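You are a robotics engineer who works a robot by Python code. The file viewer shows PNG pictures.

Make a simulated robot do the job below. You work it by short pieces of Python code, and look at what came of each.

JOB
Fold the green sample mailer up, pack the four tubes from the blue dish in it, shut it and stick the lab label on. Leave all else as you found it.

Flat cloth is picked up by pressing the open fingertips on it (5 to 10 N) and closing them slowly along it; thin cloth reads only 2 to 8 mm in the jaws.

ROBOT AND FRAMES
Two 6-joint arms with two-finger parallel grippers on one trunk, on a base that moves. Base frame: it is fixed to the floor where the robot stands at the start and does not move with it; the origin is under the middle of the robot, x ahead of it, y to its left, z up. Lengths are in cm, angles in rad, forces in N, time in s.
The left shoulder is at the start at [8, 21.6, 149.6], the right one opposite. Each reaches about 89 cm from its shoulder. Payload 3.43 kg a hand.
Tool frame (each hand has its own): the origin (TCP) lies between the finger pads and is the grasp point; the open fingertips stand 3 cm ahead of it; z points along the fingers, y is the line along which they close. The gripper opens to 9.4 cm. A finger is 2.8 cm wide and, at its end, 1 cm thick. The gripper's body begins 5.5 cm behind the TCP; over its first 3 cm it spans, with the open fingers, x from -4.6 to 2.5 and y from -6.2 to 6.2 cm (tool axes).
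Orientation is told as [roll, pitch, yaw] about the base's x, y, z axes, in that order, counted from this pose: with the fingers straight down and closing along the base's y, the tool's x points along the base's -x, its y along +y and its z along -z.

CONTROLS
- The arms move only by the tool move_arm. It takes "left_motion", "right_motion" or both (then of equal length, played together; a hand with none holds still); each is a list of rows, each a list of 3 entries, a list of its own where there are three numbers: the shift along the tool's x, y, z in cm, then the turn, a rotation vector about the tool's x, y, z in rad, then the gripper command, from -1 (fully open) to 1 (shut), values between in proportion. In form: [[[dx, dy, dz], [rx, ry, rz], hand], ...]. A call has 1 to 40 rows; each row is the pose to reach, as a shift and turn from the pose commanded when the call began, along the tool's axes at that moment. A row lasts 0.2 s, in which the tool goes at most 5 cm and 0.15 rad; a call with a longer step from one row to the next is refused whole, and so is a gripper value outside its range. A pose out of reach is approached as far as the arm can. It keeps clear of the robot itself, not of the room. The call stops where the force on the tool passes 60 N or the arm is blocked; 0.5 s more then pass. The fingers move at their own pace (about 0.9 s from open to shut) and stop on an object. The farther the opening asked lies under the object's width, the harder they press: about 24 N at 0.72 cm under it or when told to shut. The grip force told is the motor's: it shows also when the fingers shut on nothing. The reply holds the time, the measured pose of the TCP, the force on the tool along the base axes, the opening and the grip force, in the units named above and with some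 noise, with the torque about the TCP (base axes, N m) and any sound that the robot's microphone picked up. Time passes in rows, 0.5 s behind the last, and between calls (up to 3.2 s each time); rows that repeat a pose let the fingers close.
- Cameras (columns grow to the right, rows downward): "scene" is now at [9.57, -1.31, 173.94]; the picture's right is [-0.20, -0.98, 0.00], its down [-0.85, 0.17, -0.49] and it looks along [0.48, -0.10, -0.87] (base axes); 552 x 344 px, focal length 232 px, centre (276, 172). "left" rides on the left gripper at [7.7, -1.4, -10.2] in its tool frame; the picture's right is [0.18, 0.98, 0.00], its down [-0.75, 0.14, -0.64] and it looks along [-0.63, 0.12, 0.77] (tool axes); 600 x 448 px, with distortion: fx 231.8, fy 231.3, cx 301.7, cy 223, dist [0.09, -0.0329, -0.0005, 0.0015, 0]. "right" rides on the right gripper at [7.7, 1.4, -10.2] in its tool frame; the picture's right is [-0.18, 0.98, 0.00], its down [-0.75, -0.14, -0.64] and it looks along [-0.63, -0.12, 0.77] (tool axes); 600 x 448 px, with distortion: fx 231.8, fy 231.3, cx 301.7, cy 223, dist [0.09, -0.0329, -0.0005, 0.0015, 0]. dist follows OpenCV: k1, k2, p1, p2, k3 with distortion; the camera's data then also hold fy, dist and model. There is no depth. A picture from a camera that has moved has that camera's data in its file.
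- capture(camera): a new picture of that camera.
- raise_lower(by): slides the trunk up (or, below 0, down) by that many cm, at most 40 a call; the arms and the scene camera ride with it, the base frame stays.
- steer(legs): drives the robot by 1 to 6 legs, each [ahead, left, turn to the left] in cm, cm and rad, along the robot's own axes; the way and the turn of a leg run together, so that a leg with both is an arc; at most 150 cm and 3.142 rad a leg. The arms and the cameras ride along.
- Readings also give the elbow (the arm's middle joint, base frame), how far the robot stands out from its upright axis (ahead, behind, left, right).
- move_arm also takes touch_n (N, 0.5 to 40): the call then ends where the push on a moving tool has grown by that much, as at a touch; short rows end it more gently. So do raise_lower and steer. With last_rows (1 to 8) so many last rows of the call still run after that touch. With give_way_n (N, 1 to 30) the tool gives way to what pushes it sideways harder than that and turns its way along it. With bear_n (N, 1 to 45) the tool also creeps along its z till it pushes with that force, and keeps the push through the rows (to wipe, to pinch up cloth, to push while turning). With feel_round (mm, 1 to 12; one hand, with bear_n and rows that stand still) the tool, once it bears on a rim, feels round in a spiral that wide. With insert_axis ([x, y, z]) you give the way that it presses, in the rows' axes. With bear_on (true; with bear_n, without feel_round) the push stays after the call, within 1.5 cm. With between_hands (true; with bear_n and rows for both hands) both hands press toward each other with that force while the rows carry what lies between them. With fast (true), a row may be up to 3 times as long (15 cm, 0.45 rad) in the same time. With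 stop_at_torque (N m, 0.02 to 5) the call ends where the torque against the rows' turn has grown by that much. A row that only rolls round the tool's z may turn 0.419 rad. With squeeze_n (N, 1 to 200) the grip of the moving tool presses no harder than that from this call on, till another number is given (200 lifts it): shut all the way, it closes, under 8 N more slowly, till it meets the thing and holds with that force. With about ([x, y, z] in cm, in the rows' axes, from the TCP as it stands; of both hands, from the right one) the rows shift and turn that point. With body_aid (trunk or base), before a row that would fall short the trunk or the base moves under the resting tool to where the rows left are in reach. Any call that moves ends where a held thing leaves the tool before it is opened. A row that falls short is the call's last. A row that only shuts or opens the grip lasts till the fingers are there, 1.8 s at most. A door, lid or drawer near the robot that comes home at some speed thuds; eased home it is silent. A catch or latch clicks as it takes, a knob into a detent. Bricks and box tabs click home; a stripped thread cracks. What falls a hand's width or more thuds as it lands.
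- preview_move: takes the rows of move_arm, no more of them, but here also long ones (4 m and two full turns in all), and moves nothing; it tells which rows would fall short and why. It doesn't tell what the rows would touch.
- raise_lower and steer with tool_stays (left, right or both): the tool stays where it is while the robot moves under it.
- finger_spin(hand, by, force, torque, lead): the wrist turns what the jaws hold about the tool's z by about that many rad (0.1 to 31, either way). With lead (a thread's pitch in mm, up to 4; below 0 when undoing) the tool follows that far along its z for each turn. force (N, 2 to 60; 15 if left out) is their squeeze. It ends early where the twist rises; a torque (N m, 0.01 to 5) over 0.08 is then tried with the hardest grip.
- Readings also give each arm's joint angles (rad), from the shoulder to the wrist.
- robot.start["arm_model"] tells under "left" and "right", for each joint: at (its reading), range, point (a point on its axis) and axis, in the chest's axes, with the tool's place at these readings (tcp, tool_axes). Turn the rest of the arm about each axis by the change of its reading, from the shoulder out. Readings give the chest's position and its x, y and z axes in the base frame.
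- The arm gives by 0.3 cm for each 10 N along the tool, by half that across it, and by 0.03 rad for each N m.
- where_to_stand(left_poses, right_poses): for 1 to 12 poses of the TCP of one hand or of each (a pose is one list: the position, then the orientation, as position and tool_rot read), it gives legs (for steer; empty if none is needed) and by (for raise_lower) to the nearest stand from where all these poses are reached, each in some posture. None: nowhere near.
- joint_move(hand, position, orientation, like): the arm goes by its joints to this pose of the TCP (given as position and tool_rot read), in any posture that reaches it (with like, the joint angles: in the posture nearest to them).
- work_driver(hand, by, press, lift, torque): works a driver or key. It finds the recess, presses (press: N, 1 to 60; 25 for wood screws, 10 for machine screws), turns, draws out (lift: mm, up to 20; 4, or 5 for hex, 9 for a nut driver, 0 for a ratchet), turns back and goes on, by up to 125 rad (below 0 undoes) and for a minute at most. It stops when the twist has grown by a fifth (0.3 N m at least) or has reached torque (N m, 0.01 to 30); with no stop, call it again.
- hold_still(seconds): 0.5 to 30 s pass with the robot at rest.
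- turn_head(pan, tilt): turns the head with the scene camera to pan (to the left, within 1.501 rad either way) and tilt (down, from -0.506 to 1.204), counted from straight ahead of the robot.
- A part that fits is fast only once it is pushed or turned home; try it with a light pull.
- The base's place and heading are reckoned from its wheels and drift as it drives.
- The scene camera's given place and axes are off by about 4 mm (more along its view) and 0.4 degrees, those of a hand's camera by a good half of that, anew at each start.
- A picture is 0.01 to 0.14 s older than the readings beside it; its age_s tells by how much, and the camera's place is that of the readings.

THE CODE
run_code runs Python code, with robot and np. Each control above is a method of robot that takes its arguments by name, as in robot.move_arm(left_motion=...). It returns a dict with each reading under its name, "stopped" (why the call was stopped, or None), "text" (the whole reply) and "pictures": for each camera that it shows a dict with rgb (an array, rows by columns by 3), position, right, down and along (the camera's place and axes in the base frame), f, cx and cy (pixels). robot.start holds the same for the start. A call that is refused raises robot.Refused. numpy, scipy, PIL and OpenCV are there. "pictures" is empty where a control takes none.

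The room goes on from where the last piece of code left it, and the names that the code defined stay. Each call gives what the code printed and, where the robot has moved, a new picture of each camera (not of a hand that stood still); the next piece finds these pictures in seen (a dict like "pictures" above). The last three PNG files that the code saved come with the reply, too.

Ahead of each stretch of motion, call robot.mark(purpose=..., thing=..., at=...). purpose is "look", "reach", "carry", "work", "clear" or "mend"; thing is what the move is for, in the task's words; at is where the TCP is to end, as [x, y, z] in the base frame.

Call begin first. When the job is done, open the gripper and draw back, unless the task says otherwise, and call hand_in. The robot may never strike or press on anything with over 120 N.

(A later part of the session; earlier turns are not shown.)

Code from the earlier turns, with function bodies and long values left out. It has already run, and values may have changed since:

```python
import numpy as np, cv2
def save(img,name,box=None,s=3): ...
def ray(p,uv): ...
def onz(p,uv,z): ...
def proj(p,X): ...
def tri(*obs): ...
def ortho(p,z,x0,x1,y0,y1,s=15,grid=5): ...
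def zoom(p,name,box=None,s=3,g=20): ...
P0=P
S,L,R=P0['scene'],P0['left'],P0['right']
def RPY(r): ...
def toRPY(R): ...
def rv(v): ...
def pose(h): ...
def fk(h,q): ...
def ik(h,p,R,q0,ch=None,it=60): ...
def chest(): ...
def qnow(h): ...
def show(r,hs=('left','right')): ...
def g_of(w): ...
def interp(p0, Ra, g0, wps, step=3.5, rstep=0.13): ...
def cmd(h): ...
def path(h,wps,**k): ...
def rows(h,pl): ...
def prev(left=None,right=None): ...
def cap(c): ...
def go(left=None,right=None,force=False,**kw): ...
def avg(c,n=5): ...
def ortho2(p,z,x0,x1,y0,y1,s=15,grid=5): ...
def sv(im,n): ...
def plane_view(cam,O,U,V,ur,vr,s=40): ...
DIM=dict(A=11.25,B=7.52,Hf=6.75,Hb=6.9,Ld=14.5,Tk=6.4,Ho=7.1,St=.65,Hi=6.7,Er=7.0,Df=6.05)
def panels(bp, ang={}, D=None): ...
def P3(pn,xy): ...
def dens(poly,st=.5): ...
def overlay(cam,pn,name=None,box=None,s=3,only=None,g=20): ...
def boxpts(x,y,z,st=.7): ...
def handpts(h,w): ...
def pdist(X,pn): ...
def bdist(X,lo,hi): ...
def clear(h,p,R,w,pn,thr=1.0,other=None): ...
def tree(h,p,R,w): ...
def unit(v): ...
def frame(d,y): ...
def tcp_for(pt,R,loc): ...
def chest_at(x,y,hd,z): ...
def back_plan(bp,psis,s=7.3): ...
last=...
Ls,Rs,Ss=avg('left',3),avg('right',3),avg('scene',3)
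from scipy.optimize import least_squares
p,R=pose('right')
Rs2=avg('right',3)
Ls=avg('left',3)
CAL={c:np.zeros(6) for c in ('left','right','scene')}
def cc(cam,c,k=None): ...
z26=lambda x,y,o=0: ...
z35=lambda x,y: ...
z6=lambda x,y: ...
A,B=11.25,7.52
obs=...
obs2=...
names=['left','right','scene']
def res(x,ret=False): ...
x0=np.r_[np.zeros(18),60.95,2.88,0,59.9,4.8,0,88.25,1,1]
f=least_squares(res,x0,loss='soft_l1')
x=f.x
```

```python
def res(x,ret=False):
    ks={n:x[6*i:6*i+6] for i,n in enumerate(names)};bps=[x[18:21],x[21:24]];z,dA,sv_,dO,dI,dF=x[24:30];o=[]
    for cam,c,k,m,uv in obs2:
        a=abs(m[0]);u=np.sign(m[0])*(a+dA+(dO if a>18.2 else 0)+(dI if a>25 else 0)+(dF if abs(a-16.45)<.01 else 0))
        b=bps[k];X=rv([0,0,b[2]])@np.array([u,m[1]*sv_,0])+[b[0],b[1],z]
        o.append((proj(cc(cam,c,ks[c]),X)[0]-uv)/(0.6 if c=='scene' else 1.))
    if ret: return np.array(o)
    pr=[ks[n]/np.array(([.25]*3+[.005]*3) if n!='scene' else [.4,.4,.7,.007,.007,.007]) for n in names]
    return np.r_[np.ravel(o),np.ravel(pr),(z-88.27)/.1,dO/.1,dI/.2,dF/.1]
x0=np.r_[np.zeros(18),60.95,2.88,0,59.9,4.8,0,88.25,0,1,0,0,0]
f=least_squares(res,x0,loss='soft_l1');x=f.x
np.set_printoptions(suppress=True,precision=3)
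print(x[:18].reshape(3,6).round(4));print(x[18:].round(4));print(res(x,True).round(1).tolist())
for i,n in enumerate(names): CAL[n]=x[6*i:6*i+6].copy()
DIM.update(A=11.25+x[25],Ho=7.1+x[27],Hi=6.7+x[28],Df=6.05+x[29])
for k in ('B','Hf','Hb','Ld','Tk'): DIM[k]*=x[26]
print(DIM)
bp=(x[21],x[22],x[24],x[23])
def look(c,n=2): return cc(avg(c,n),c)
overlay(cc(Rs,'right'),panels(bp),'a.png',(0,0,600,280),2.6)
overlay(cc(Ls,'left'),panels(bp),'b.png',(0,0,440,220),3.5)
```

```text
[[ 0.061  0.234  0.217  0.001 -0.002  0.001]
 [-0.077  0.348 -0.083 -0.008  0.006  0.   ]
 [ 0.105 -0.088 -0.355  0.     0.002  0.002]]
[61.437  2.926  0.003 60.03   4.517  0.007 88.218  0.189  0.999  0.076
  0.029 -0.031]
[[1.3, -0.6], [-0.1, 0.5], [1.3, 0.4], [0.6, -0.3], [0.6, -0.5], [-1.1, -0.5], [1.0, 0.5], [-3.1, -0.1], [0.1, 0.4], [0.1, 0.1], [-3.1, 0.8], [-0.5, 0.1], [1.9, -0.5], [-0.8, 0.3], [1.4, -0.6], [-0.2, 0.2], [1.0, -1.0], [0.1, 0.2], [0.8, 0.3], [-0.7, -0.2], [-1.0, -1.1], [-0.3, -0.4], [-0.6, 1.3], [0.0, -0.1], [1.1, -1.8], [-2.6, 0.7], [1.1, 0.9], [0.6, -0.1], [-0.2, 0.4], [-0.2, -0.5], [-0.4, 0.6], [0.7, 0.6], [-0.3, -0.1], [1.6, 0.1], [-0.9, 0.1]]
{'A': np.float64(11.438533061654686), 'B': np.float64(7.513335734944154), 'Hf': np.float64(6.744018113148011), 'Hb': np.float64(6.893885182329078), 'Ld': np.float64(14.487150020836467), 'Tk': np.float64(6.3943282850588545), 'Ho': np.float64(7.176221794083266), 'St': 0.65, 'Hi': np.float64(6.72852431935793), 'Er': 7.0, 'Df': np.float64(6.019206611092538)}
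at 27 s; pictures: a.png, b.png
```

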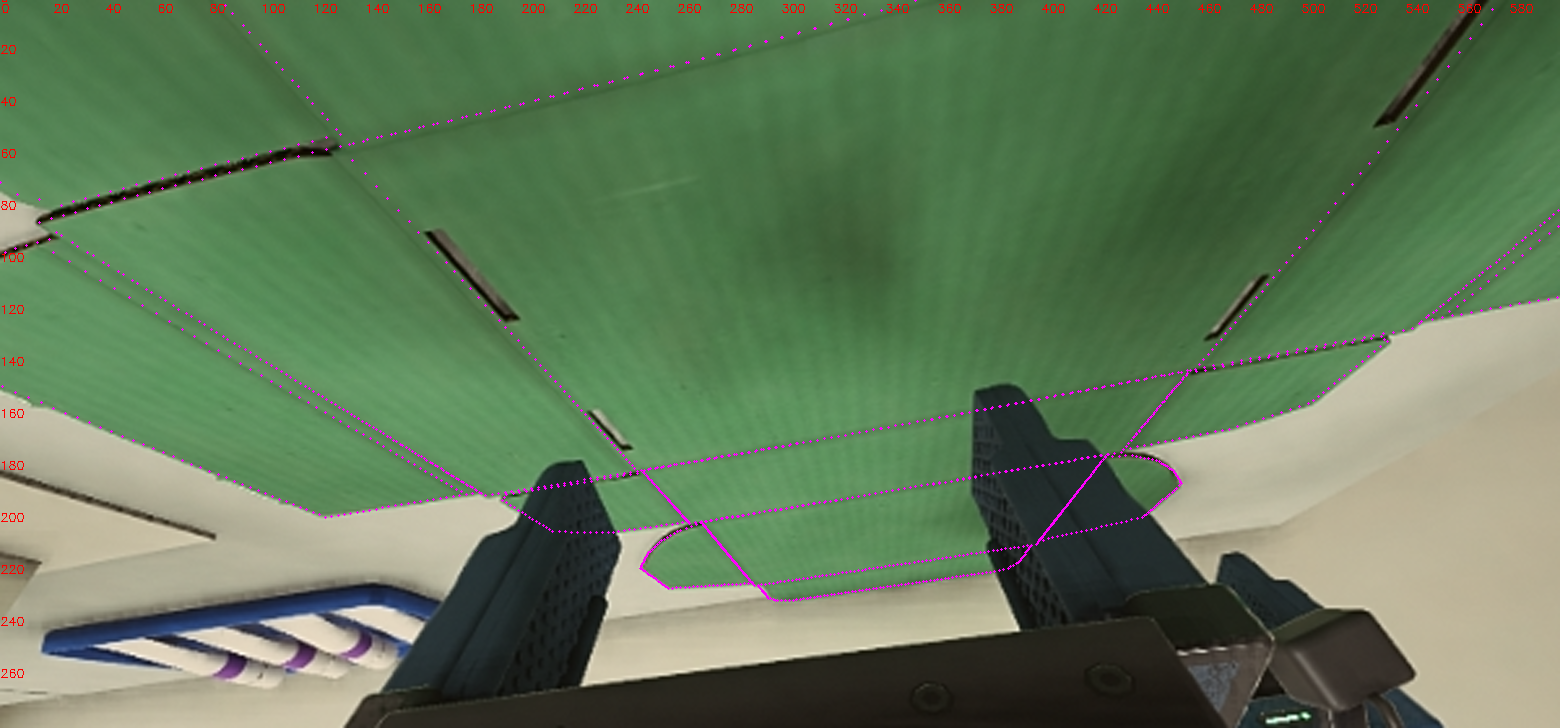

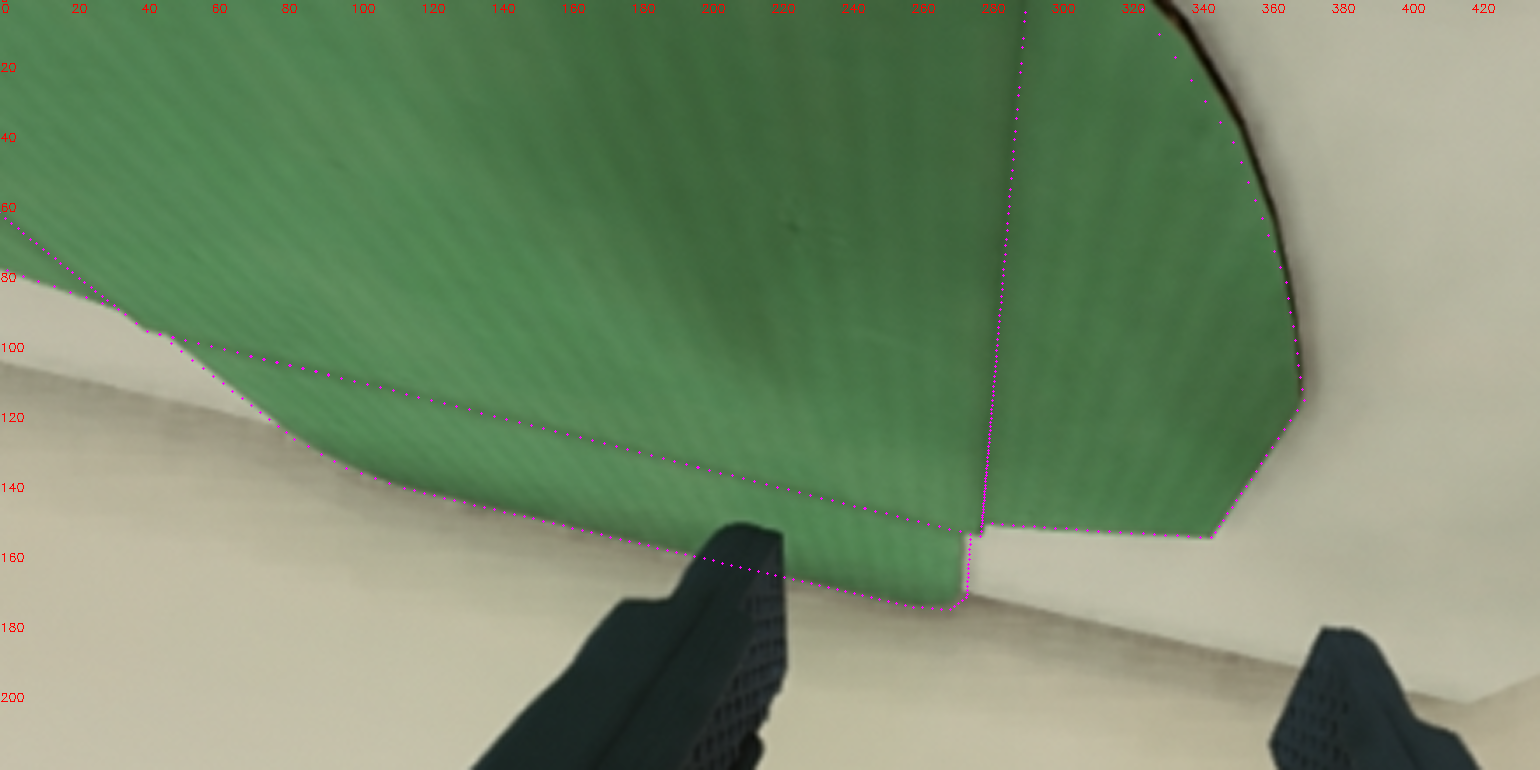

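```python
_,pl,Rl,pn=back_plan(bp,[0],s=7.6)[0]
t0=pl+[-.55,0,0]
robot.mark(purpose='reach',thing='green sample mailer (edge of the lid flap)',at=t0.tolist())
go(path('left',[(t0+[0,0,.7],Rl,-1),(t0+[0,0,-.8],Rl,-1,10)]),touch_n=3)
p,Rr=pose('left');print('corner',(p+Rr@np.array([1.4,4.72,3])).round(2),'inner',(p+Rr@np.array([1.4,-4.72,3])).round(2), 'edge',P3(pn['dL'],(7.6,DIM['Df'])))
print(last['right_ft_force'])
overlay(look('left'),pn,'a.png',(200,60,500,300),5)
```

```text
t 31.6 stopped stopped in row 12 (left hand): the force on the tool changed by as much as was asked; the commanded pose now lies on the row's line, as far along as the tool got base [57.88, -57.09, 1.557] chest [57.74, -57.46, 133.75]
left [47.29, 25.48, 91.53] [-0.076, -0.679, 1.62] F [-0.2, -0.5, 0.2] T [0.01, 0.03, -0.03] w 9.44 g 0.0 q [-0.148, 0.941, 0.0, 0.49, -0.082, -0.754, 0.225]
>> left joints allow a turn about the tool's z of: [3.142, -2.793]
>> stopped in row 12 (left hand): the force on the tool changed by as much as was asked; the commanded pose now lies on the row's line, as far along as the tool got
corner [42.77 26.27 88.04] inner [52.19 26.29 88.6 ] edge [43.27  26.409 88.218]
[2.1, 0.5, 17.7]
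at 32 s; pictures: scene, left, a.png
```

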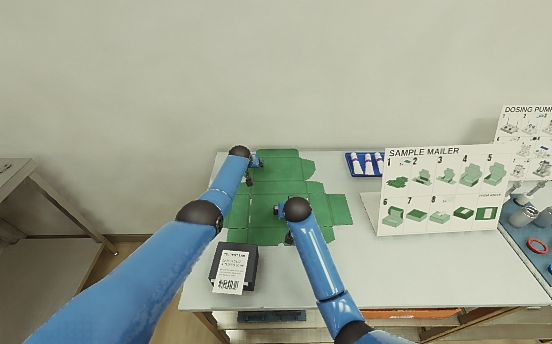

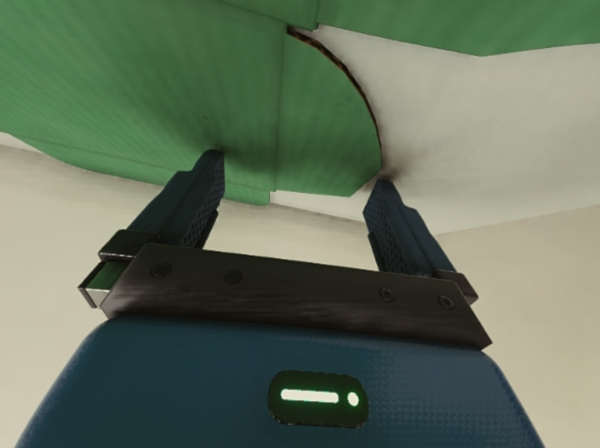

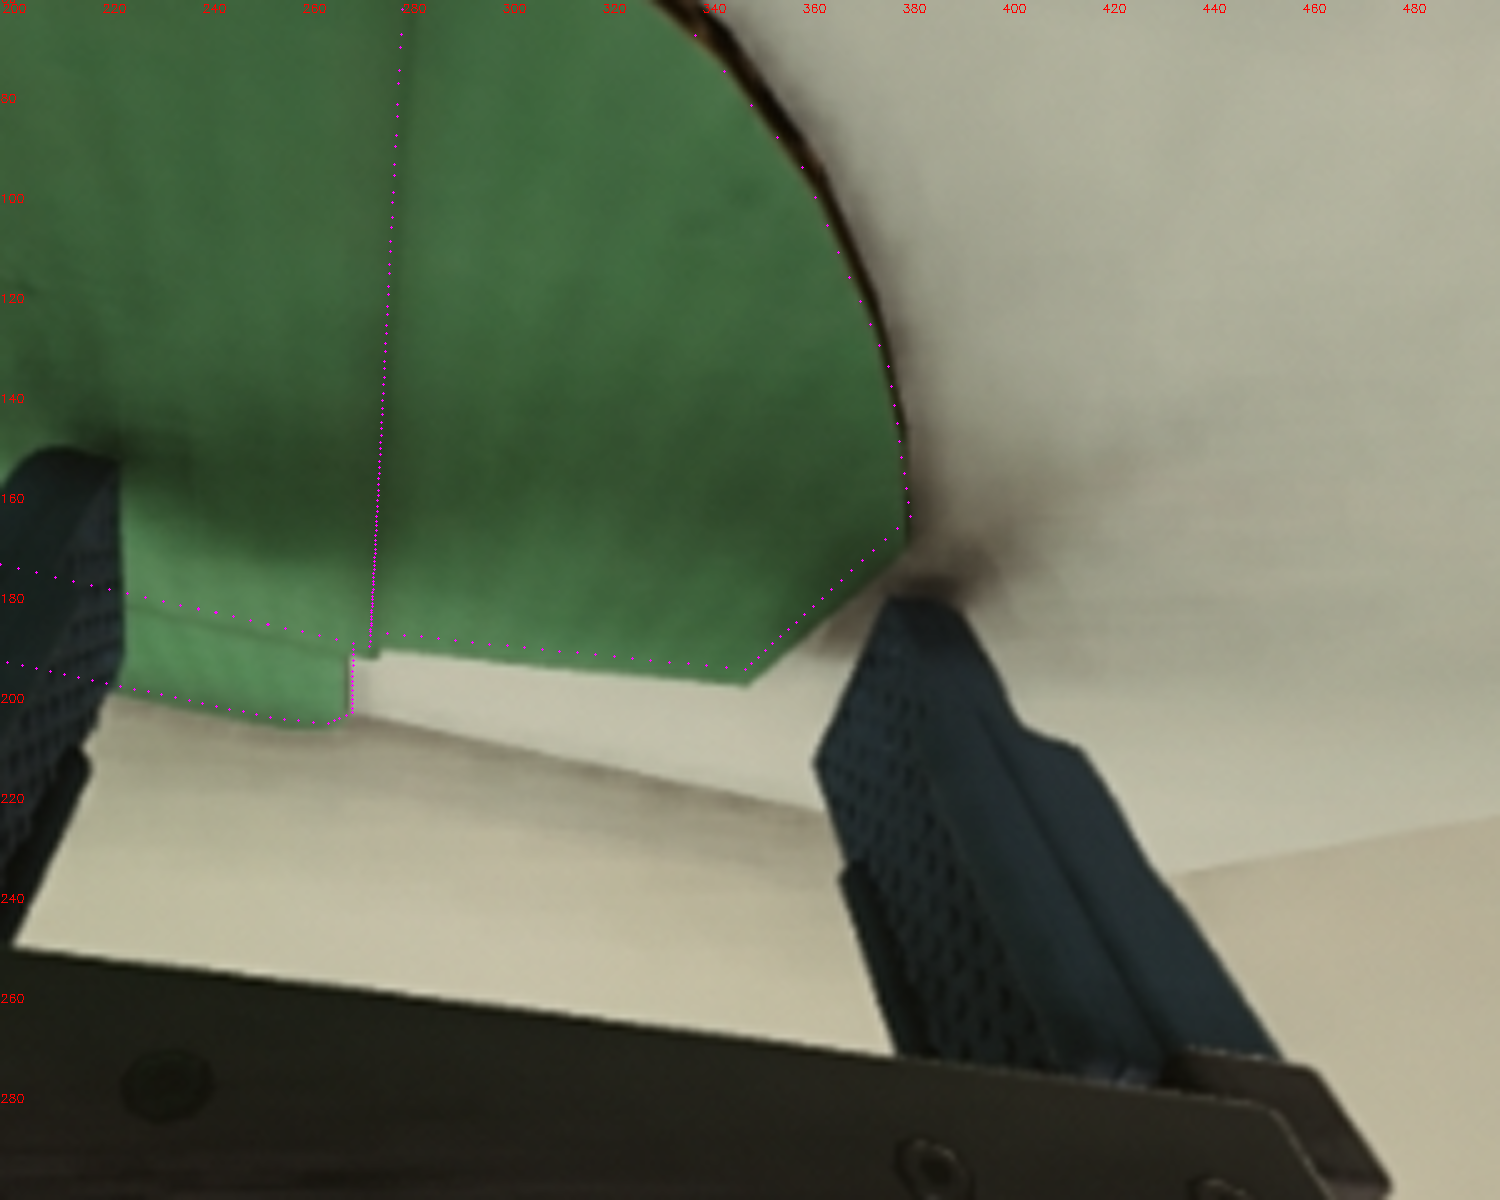

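```python
p,Rr=pose('left')
robot.mark(purpose='work',thing='green sample mailer (fold the back wall up)',at=[42.9,-.5,98.1])
go(path('left',[(p+[.3,0,.02],Rl,-1,2),(p+[1.0,0,.02],Rl,-1,10)]),touch_n=2.5)
p,Rr=pose('left');print('corner',(p+Rr@np.array([1.4,4.72,3])).round(2),last['right_ft_force'],last['right_torque'])
overlay(look('left'),pn,'a.png',(200,60,500,300),5)
```

```text
t 33.9 stopped stopped in row 9 (left hand): the force on the tool changed by as much as was asked; the commanded pose now lies on the row's line, as far along as the tool got base [57.88, -57.09, 1.557] chest [57.73, -57.44, 133.75]
left [47.85, 25.4, 91.57] [-0.078, -0.679, 1.619] F [-2.1, -0.2, 0.6] T [0.01, 0.03, 0.01] w 9.44 g 0.0 q [-0.155, 0.951, 0.0, 0.473, -0.089, -0.745, 0.236]
>> left joints allow a turn about the tool's z of: [3.142, -2.793]
>> stopped in row 9 (left hand): the force on the tool changed by as much as was asked; the commanded pose now lies on the row's line, as far along as the tool got
corner [43.33 26.2  88.08] [2.7, 0.8, 17.2] [0.08, -0.12, 0.02]
at 34 s; pictures: scene, left, a.png
```

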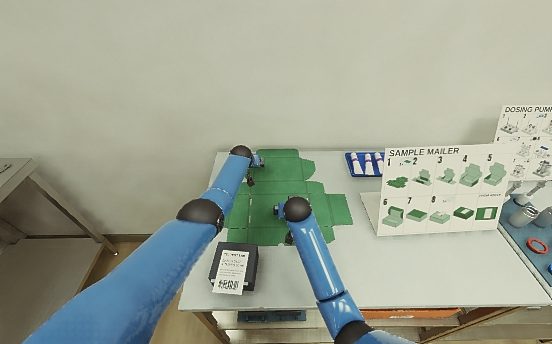

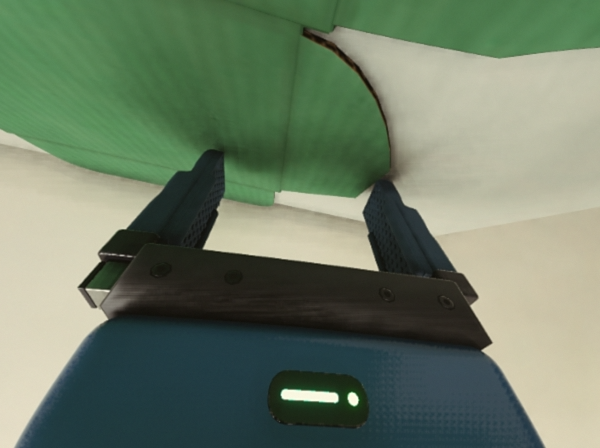

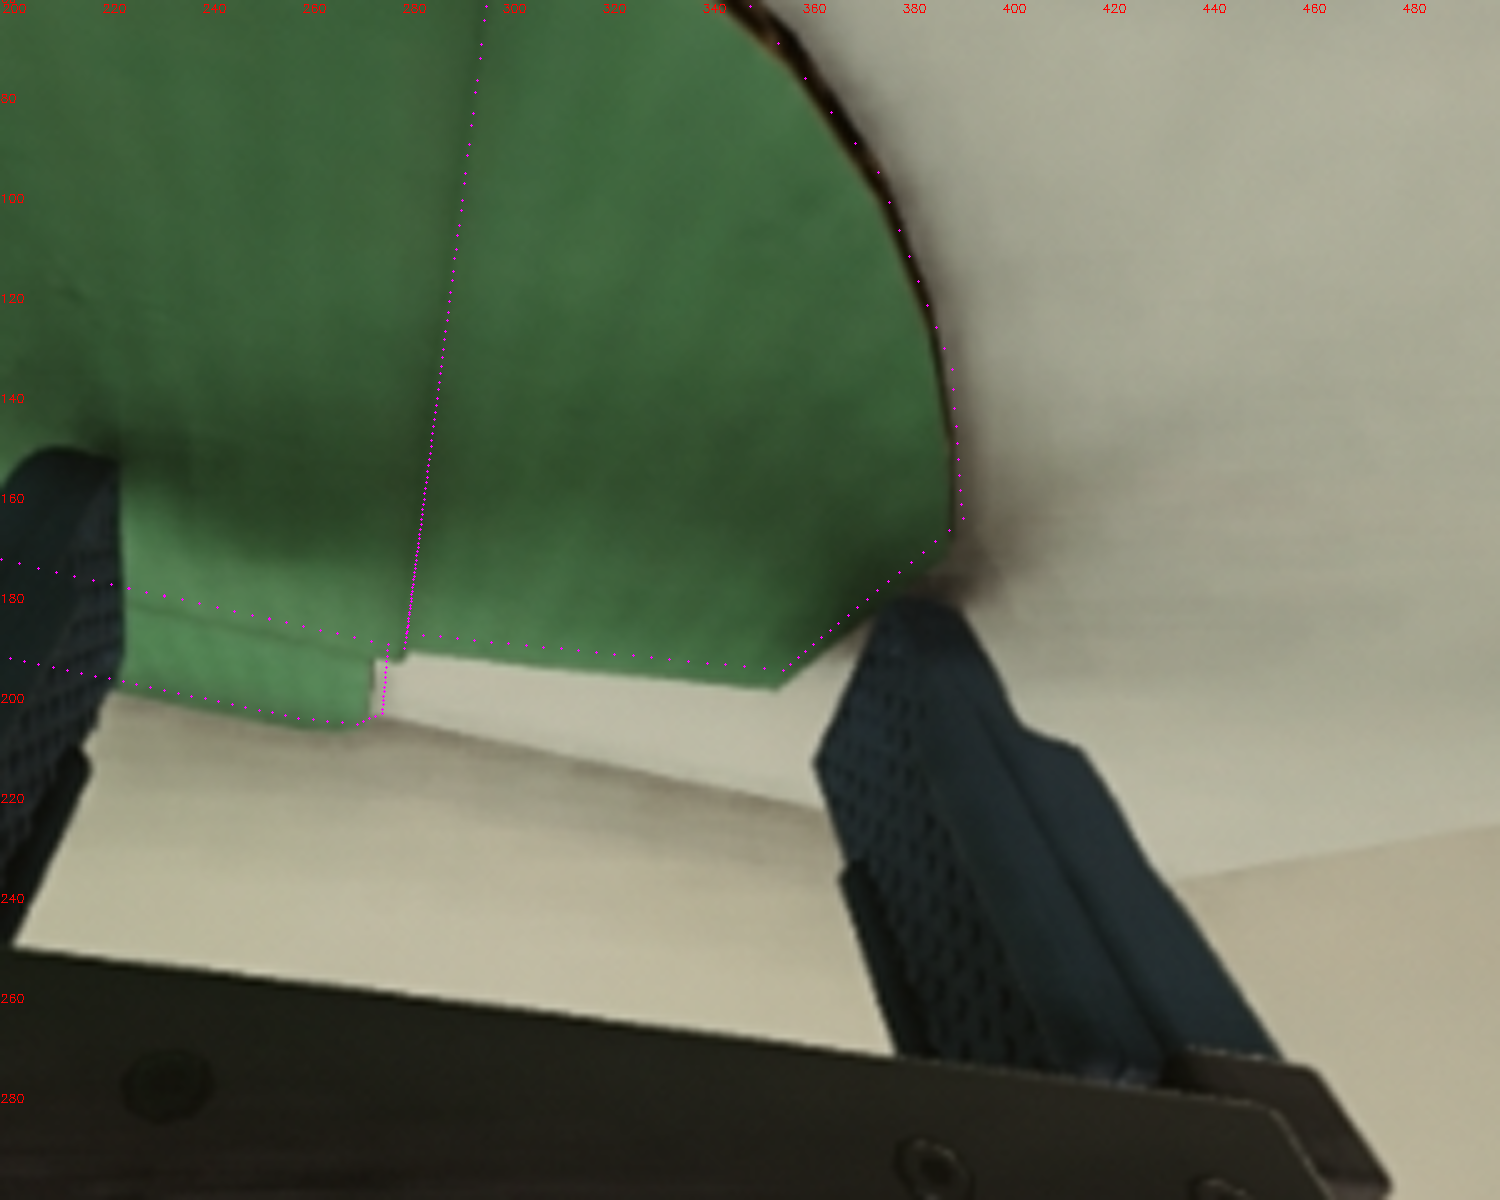

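```python
p,Rr=pose('left');loc=np.array([1.4,4.72,3]);c0=p+Rr@loc
pl_=[]
for t in np.linspace(0,1,13):
    R_=rv([0,-.78*t**1.4,0])@Rr; c=c0+[.12+.5*t,-.15*t*t,2.4*t]
    pl_.append((tcp_for(c,R_,loc),R_,-1))
go(pl_)
p,Rr=pose('left');print('corner',(p+Rr@loc).round(2),last['right_ft_force'])
```

```text
t 37.0 stopped None base [57.89, -57.09, 1.557] chest [57.74, -57.44, 133.75]
left [44.59, 25.36, 96.03] [-0.964, -0.434, 2.117] F [0.9, -0.3, -0.1] T [0.0, 0.01, -0.01] w 9.44 g 0.1 q [0.072, 0.888, 0.0, 0.571, 0.941, -0.862, -0.159]
>> left joints allow a turn about the tool's z of: [2.793, -3.142]
corner [43.84 26.16 90.37] [1.0, 0.3, 18.0]
at 37 s; pictures: scene, left
```

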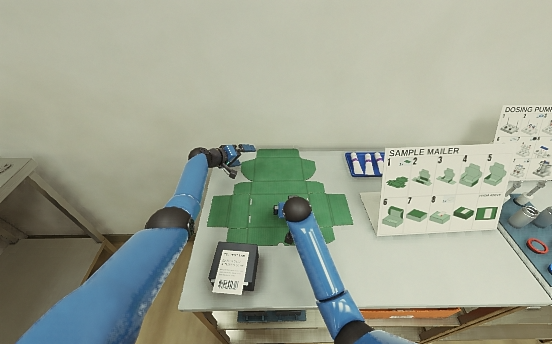

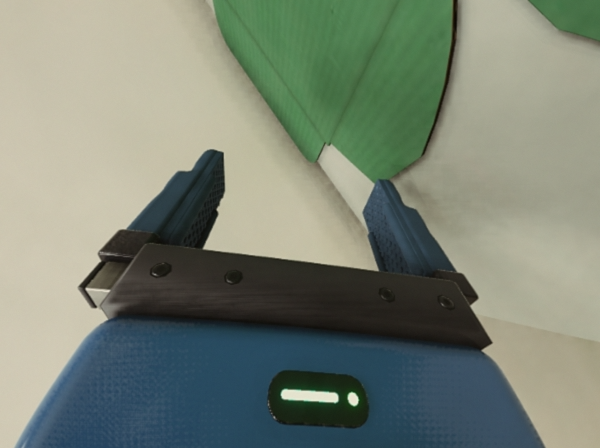

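```python
Lq=look('left');Sq=look('scene')
overlay(Lq,pn,'a.png',(190,0,600,260),3.6)
overlay(Sq,pn,'b.png',(195,130,400,260),7)
```

```text
at 37 s; pictures: a.png, b.png
```

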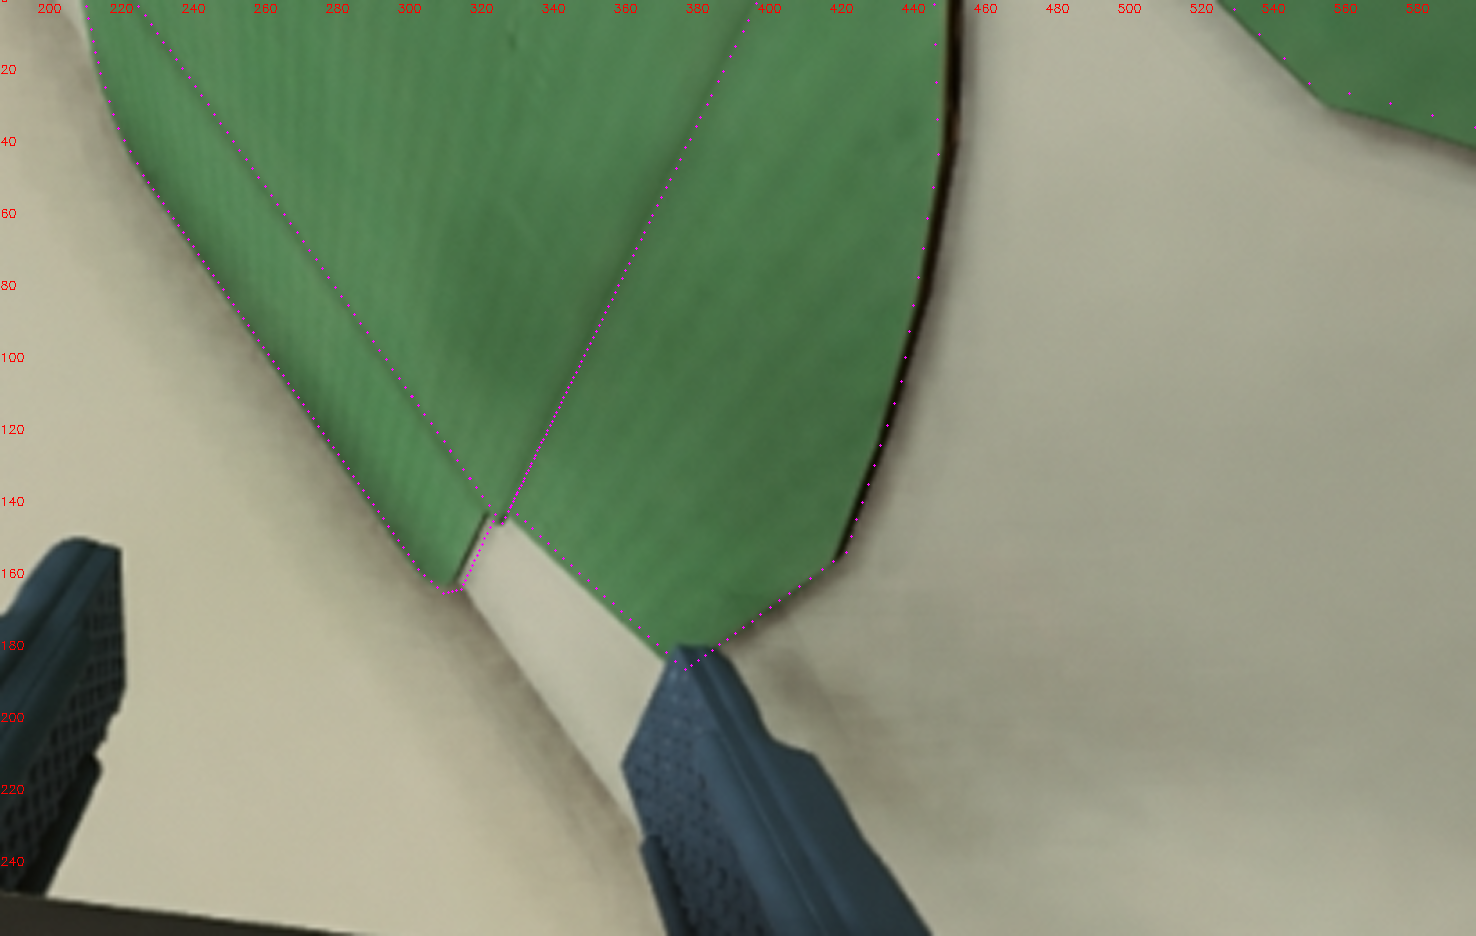

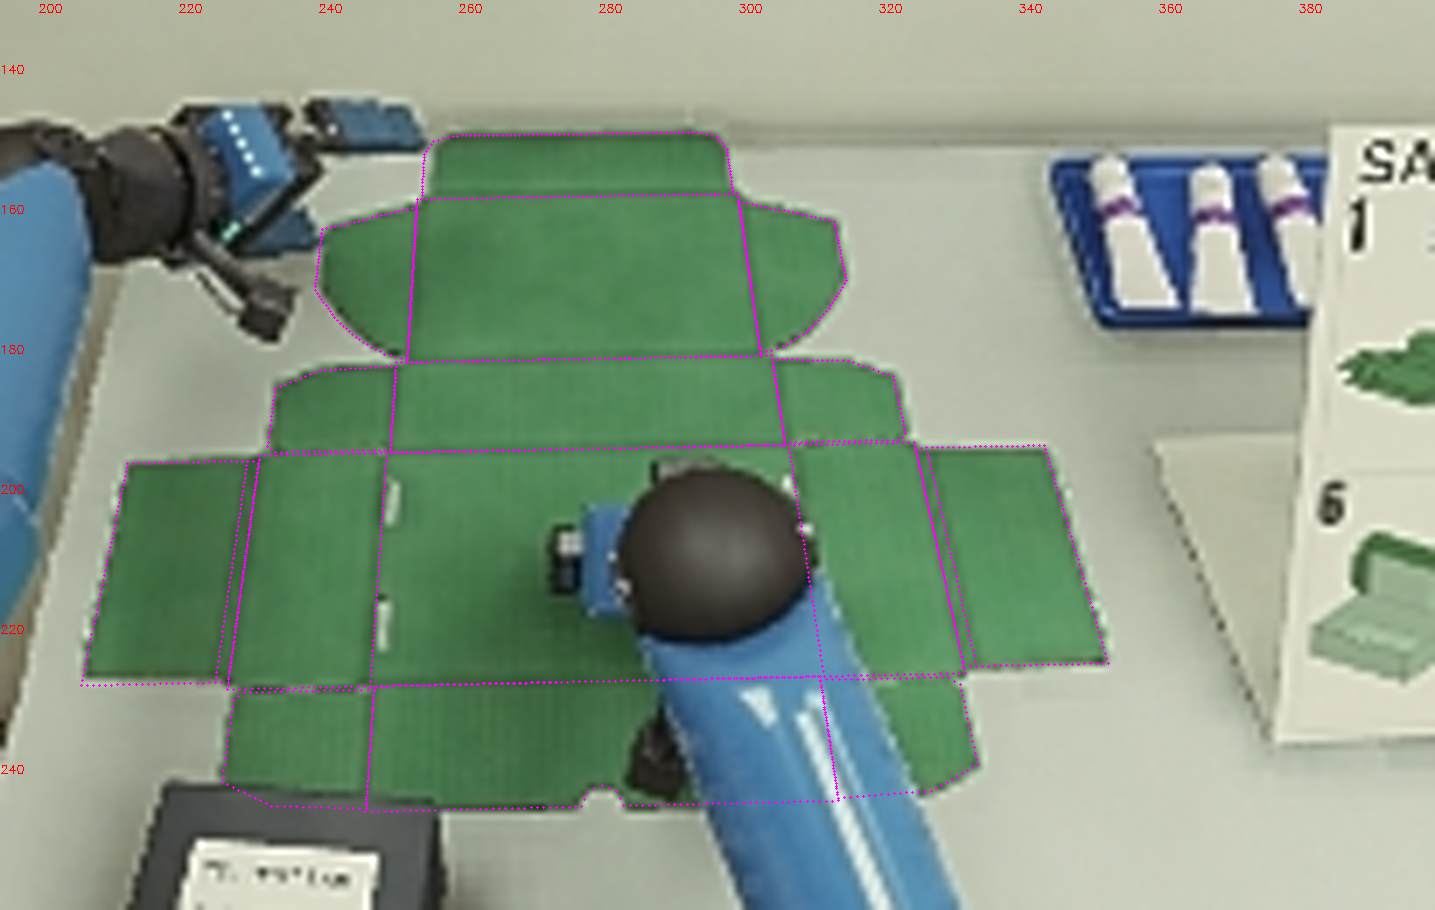

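```python
robot.mark(purpose='mend',thing='green sample mailer (edge of the lid flap)',at=[47.4,25.4,91.6])
Rk=rv([0,-.10,0])@RPY([0,-.62,np.pi/2])
c=np.array([42.85,26.0,88.04])
go(path('left',[(tcp_for(c+[-.1,0,.5],Rk,loc),Rk,-1)]))
go(path('left',[(tcp_for(c+[0,0,-.5],Rk,loc),Rk,-1,6)]),touch_n=3)
p,Rr=pose('left');print('corner',(p+Rr@loc).round(2))
go(path('left',[(p+[.3,0,0],Rk,-1,2),(p+[1.0,0,0],Rk,-1,10)]),touch_n=3)
p,Rr=pose('left');print('corner',(p+Rr@loc).round(2))
ax=(Rr.T@np.array([1.,0,0])).round(4).tolist()
go([(p,Rr,-1)]*2+[(p+[0,0,z],Rr,-1) for z in (.3,.7,1.2)],bear_n=4,insert_axis=ax)
p,Rr=pose('left');print('corner',(p+Rr@loc).round(2),last['right_ft_force'])
overlay(look('left'),pn,'a.png',(200,0,500,240),4.5)
```

```text
t 39.6 stopped None base [57.89, -57.09, 1.557] chest [57.74, -57.44, 133.75]
left [47.05, 25.59, 92.19] [-0.125, -0.617, 1.641] F [-0.5, 0.2, 0.3] T [-0.04, -0.02, 0.04] w 9.44 g 0.0 q [-0.129, 1.004, 0.0, 0.408, -0.002, -0.784, 0.176]
>> left joints allow a turn about the tool's z of: [3.142, -2.793]
t 41.2 stopped stopped in row 6 (left hand): the force on the tool changed by as much as was asked; the commanded pose now lies on the row's line, as far along as the tool got base [57.88, -57.09, 1.557] chest [57.73, -57.48, 133.75]
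left [47.13, 25.46, 91.8] [-0.124, -0.618, 1.639] F [1.1, 0.4, -0.6] T [0.02, -0.01, -0.01] w 9.44 g 0.0 q [-0.133, 1.002, 0.0, 0.396, -0.005, -0.771, 0.18]
>> left joints allow a turn about the tool's z of: [3.142, -2.793]
>> stopped in row 6 (left hand): the force on the tool changed by as much as was asked; the commanded pose now lies on the row's line, as far along as the tool got
corner [42.76 26.09 88.09]
t 42.4 stopped stopped in row 3 (left hand): the force on the tool changed by as much as was asked; the commanded pose now lies on the row's line, as far along as the tool got base [57.89, -57.09, 1.557] chest [57.63, -57.53, 133.72]
left [47.36, 25.33, 91.66] [-0.124, -0.618, 1.639] F [1.3, -1.1, 1.7] T [-0.07, 0.08, 0.08] w 9.43 g 0.1 q [-0.134, 1.012, 0.0, 0.375, -0.007, -0.761, 0.183]
>> left joints allow a turn about the tool's z of: [3.142, -2.793]
>> stopped in row 3 (left hand): the force on the tool changed by as much as was asked; the commanded pose now lies on the row's line, as far along as the tool got
corner [42.99 25.96 87.95]
t 43.9 stopped None base [57.89, -57.09, 1.557] chest [57.63, -57.49, 133.72]
left [47.92, 25.31, 92.98] [-0.121, -0.615, 1.64] F [0.6, 0.4, 0.3] T [-0.03, 0.0, 0.0] w 9.44 g 0.1 q [-0.145, 0.988, 0.0, 0.466, -0.017, -0.829, 0.199]
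>> left joints allow a turn about the tool's z of: [3.142, -2.793]
corner [43.54 25.91 89.27] [1.6, 0.1, 19.2]
at 44 s; pictures: scene, left, a.png
```

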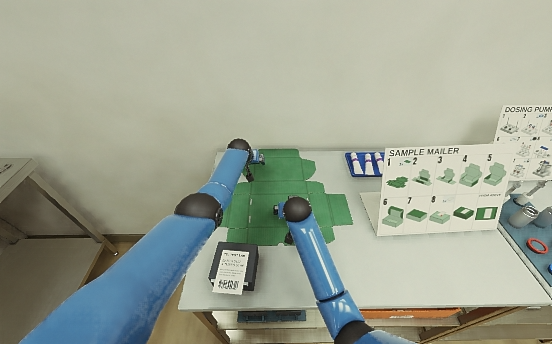

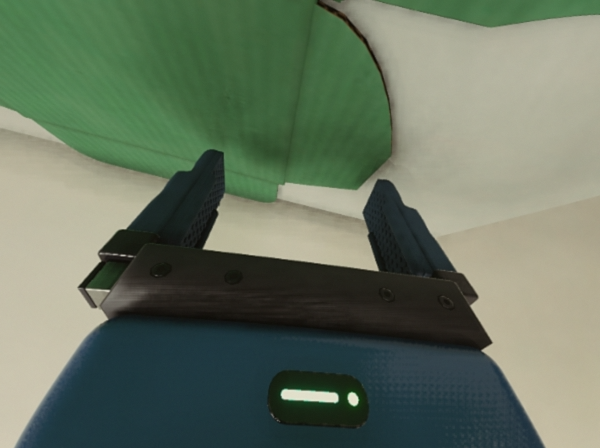

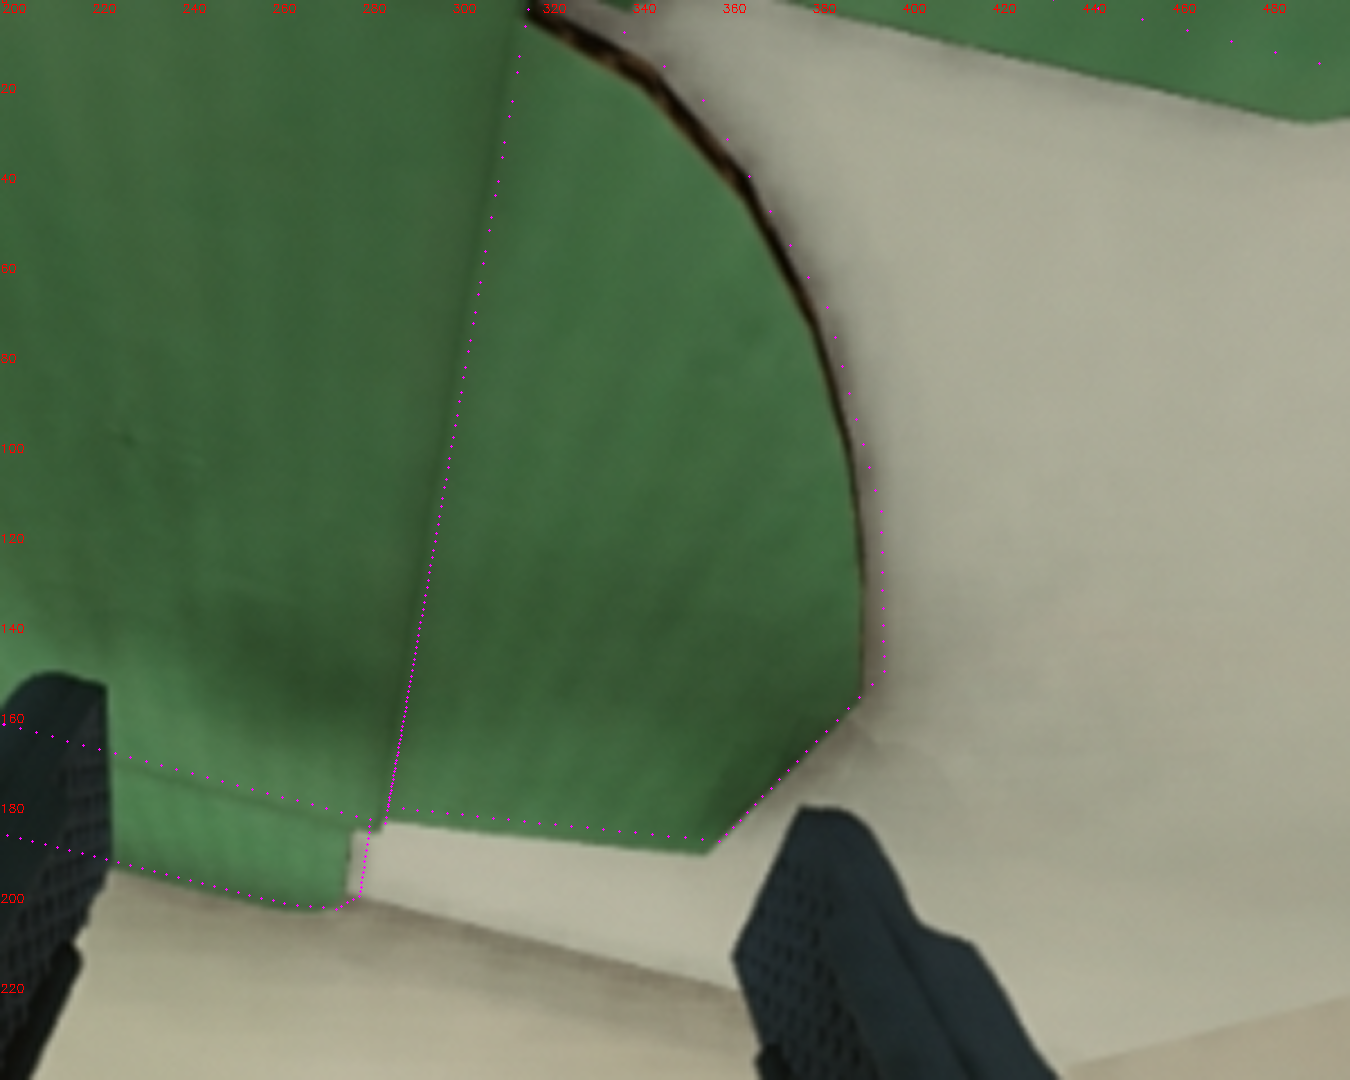

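```python
c=np.array([42.9,26.0,87.97])
go(path('left',[(tcp_for(c+[0,0,.5],Rk,loc),Rk,-1,2),(tcp_for(c,Rk,loc),Rk,-1,2),(tcp_for(c+[.75,0,0],Rk,loc),Rk,-1,4),(tcp_for(c+[.75,0,0],Rk,loc),Rk,-1,3)]))
p,Rr=pose('left');print('corner',(p+Rr@loc).round(2),last['right_ft_force'],last['right_torque'])
overlay(look('left'),pn,'a.png',(320,130,440,230),10)
```

```text
t 46.1 stopped None base [57.88, -57.09, 1.559] chest [57.62, -57.48, 133.67]
left [47.79, 25.54, 91.71] [-0.112, -0.617, 1.642] F [-3.9, -0.6, 2.7] T [-0.01, 0.2, 0.05] w 9.44 g 0.1 q [-0.145, 1.07, 0.0, 0.257, -0.035, -0.703, 0.215]
>> left joints allow a turn about the tool's z of: [3.142, -2.793]
corner [43.38 26.12 88.04] [2.6, 1.0, 17.6] [0.14, -0.1, -0.13]
at 46 s; pictures: scene, left, a.png
```

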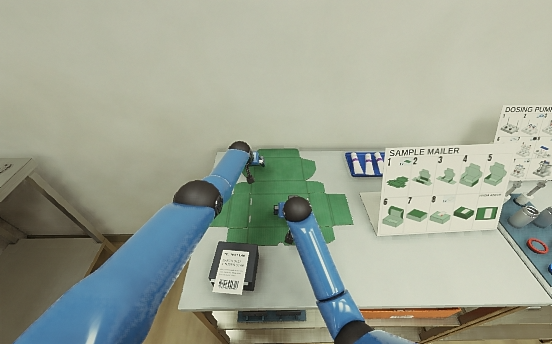

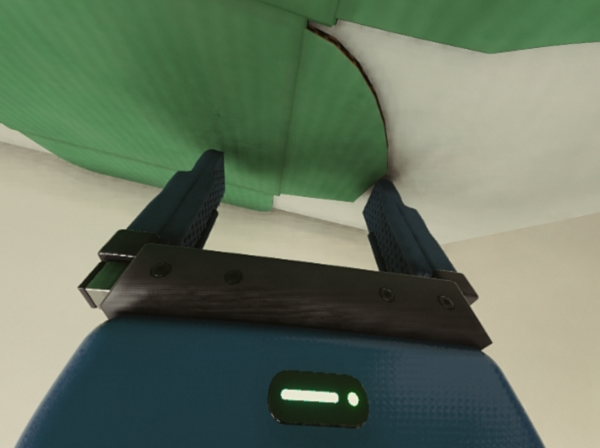

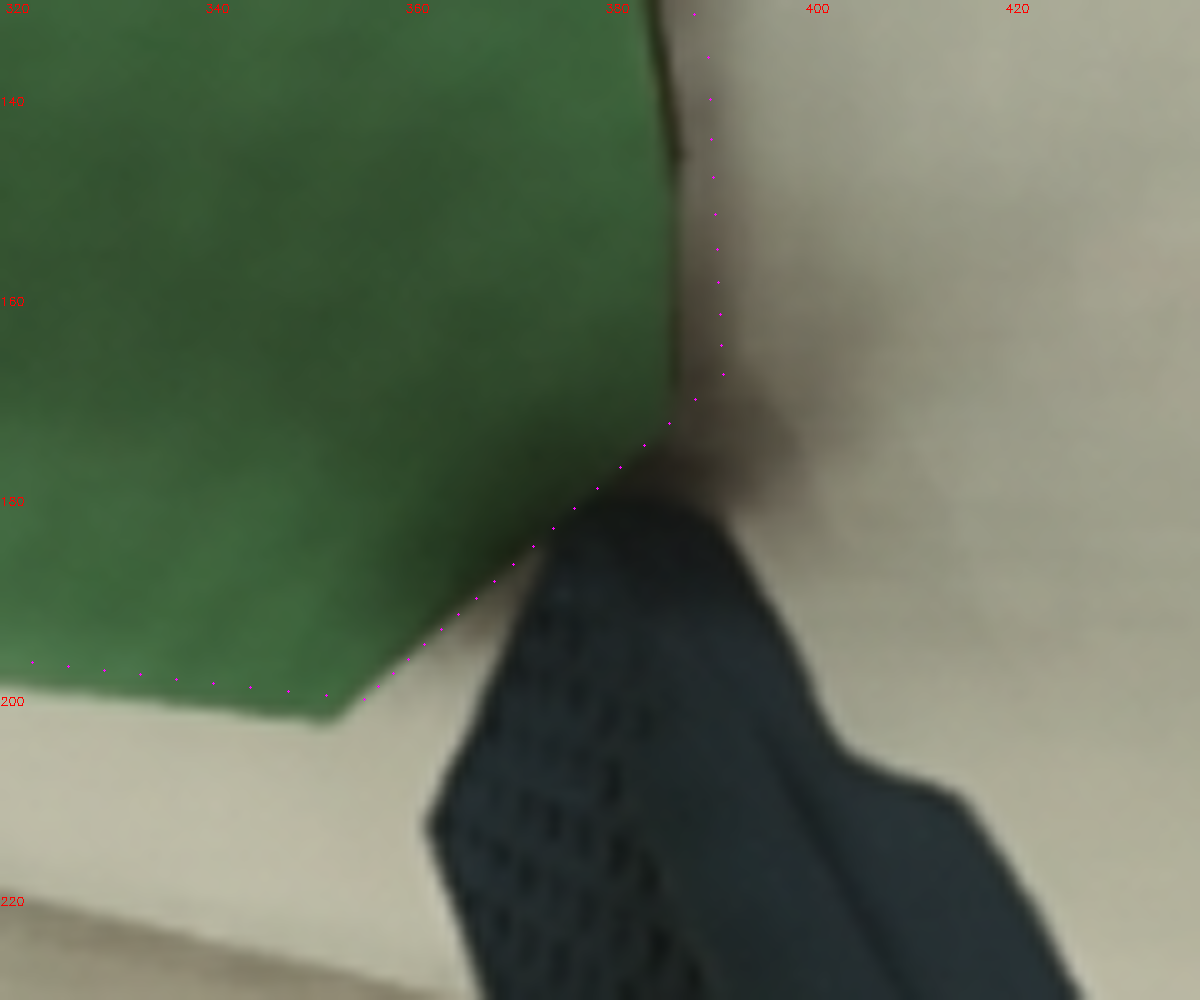

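```python
p,Rr=cmd('left')
go([(p+d_,Rr,-1) for d_ in ([.1,0,.08],[.2,0,.3],[.35,0,.8],[.5,0,1.4])])
p,Rr=pose('left');print('corner',(p+Rr@loc).round(2),last['right_ft_force'],last['right_torque'])
overlay(look('left'),pn,'a.png',(200,0,500,240),4.5)
```

```text
!! left off by [-0.37  0.16 -0.01]
t 47.4 stopped None base [57.88, -57.09, 1.559] chest [57.64, -57.4, 133.57]
left [48.15, 25.56, 93.07] [-0.112, -0.62, 1.64] F [-6.2, 4.6, -0.6] T [0.15, 0.2, -0.12] w 9.44 g 0.2 q [-0.15, 0.997, 0.0, 0.454, -0.033, -0.824, 0.211]
>> left joints allow a turn about the tool's z of: [3.142, -2.793]
corner [43.74 26.16 89.4 ] [3.0, -1.3, 17.7] [0.05, -0.05, -0.25]
at 47 s; pictures: scene, left, a.png
```

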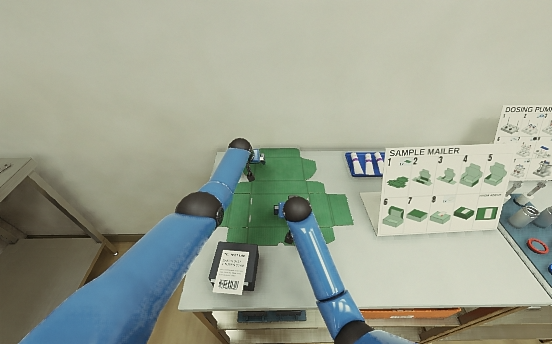

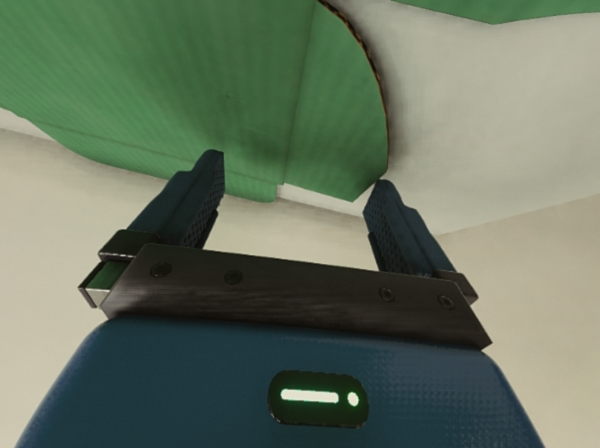

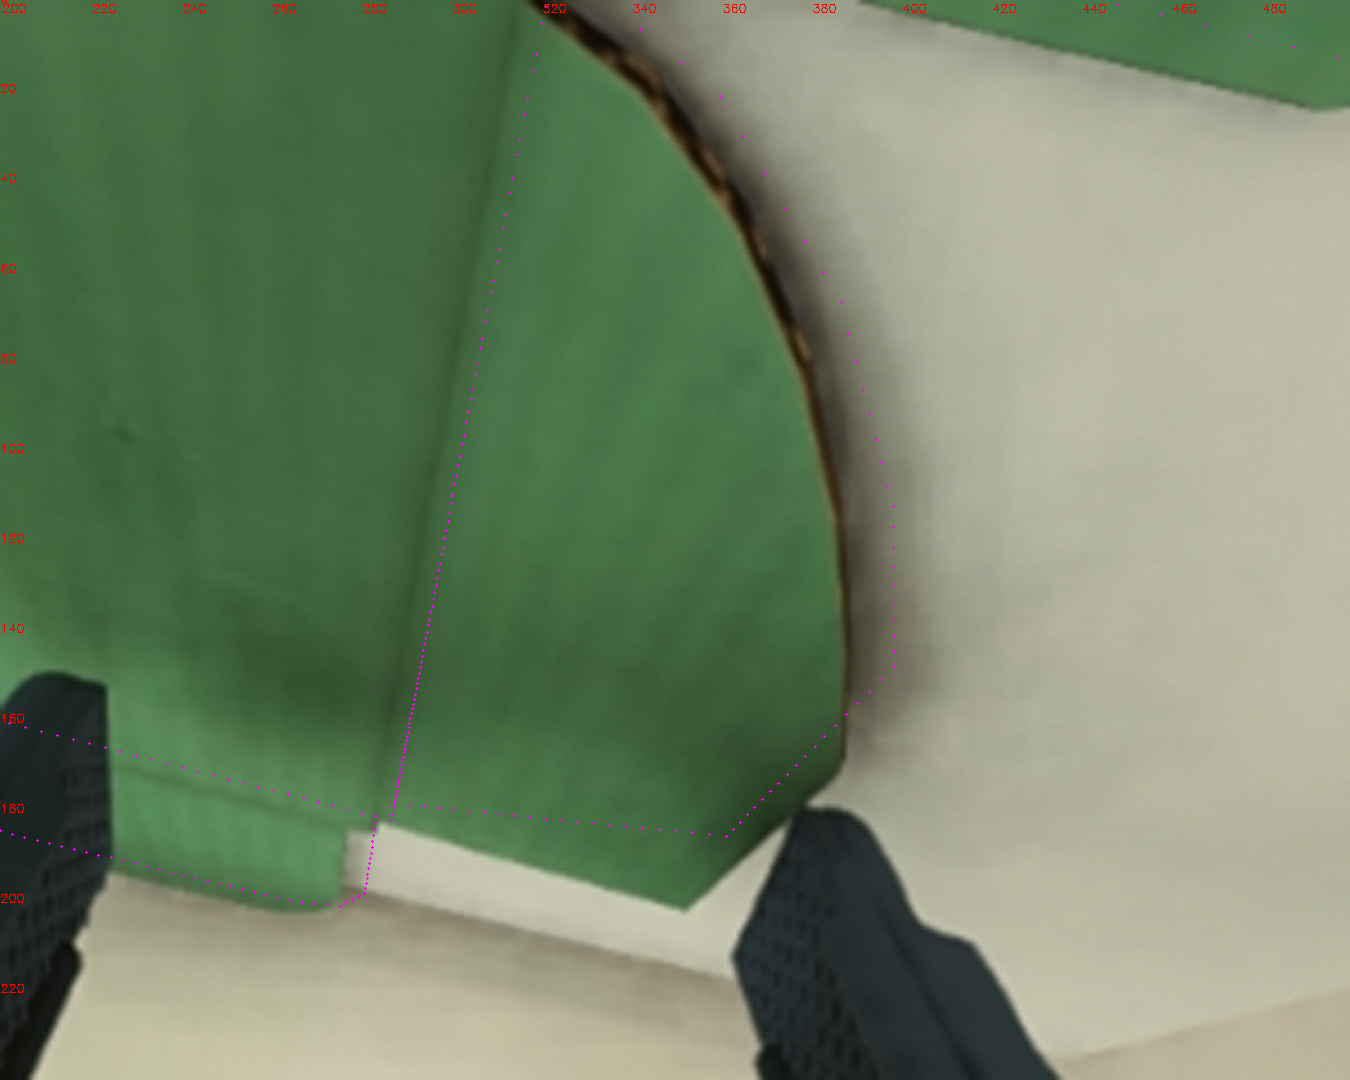

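```python
robot.mark(purpose='work',thing='green sample mailer (lift the lid flap)',at=[46,25.4,96])
p,Rr=cmd('left');c0=p+Rr@loc;print(c0)
cr=np.array([49.58,c0[1],88.2]);d0=c0-cr;r0=np.hypot(d0[0],d0[2]);a0=np.arctan2(d0[2],-d0[0]);print(r0,np.degrees(a0))
pl_=[]
for t in np.linspace(0,1,7)[1:]:
    a=a0+(np.radians(38)-a0)*t;R_=rv([0,-.25*t,0])@Rr
    pl_.append((tcp_for(cr+[-r0*np.cos(a),.15*t,r0*np.sin(a)],R_,loc),R_,-1))
go(pl_+[pl_[-1]]*2)
p,Rr=pose('left');print('corner',(p+Rr@loc).round(2),last['right_ft_force'],last['right_torque'])
overlay(look('left'),panels(bp,{'dL':36}),'a.png',(200,0,500,240),4.5)
```

```text
[44.15 26.   89.37]
5.554619698953296 12.159595728526535
t 49.1 stopped None base [57.89, -57.09, 1.557] chest [57.71, -57.39, 133.57]
left [48.52, 25.55, 96.23] [-0.417, -0.577, 1.814] F [0.5, -0.1, -0.9] T [0.04, 0.01, 0.01] w 9.44 g 0.1 q [-0.089, 0.93, 0.0, 0.658, 0.267, -0.937, 0.136]
>> left joints allow a turn about the tool's z of: [3.142, -2.793]
corner [45.18 26.13 91.57] [1.7, 1.4, 18.3] [0.17, -0.1, -0.4]
at 49 s; pictures: scene, left, a.png
```

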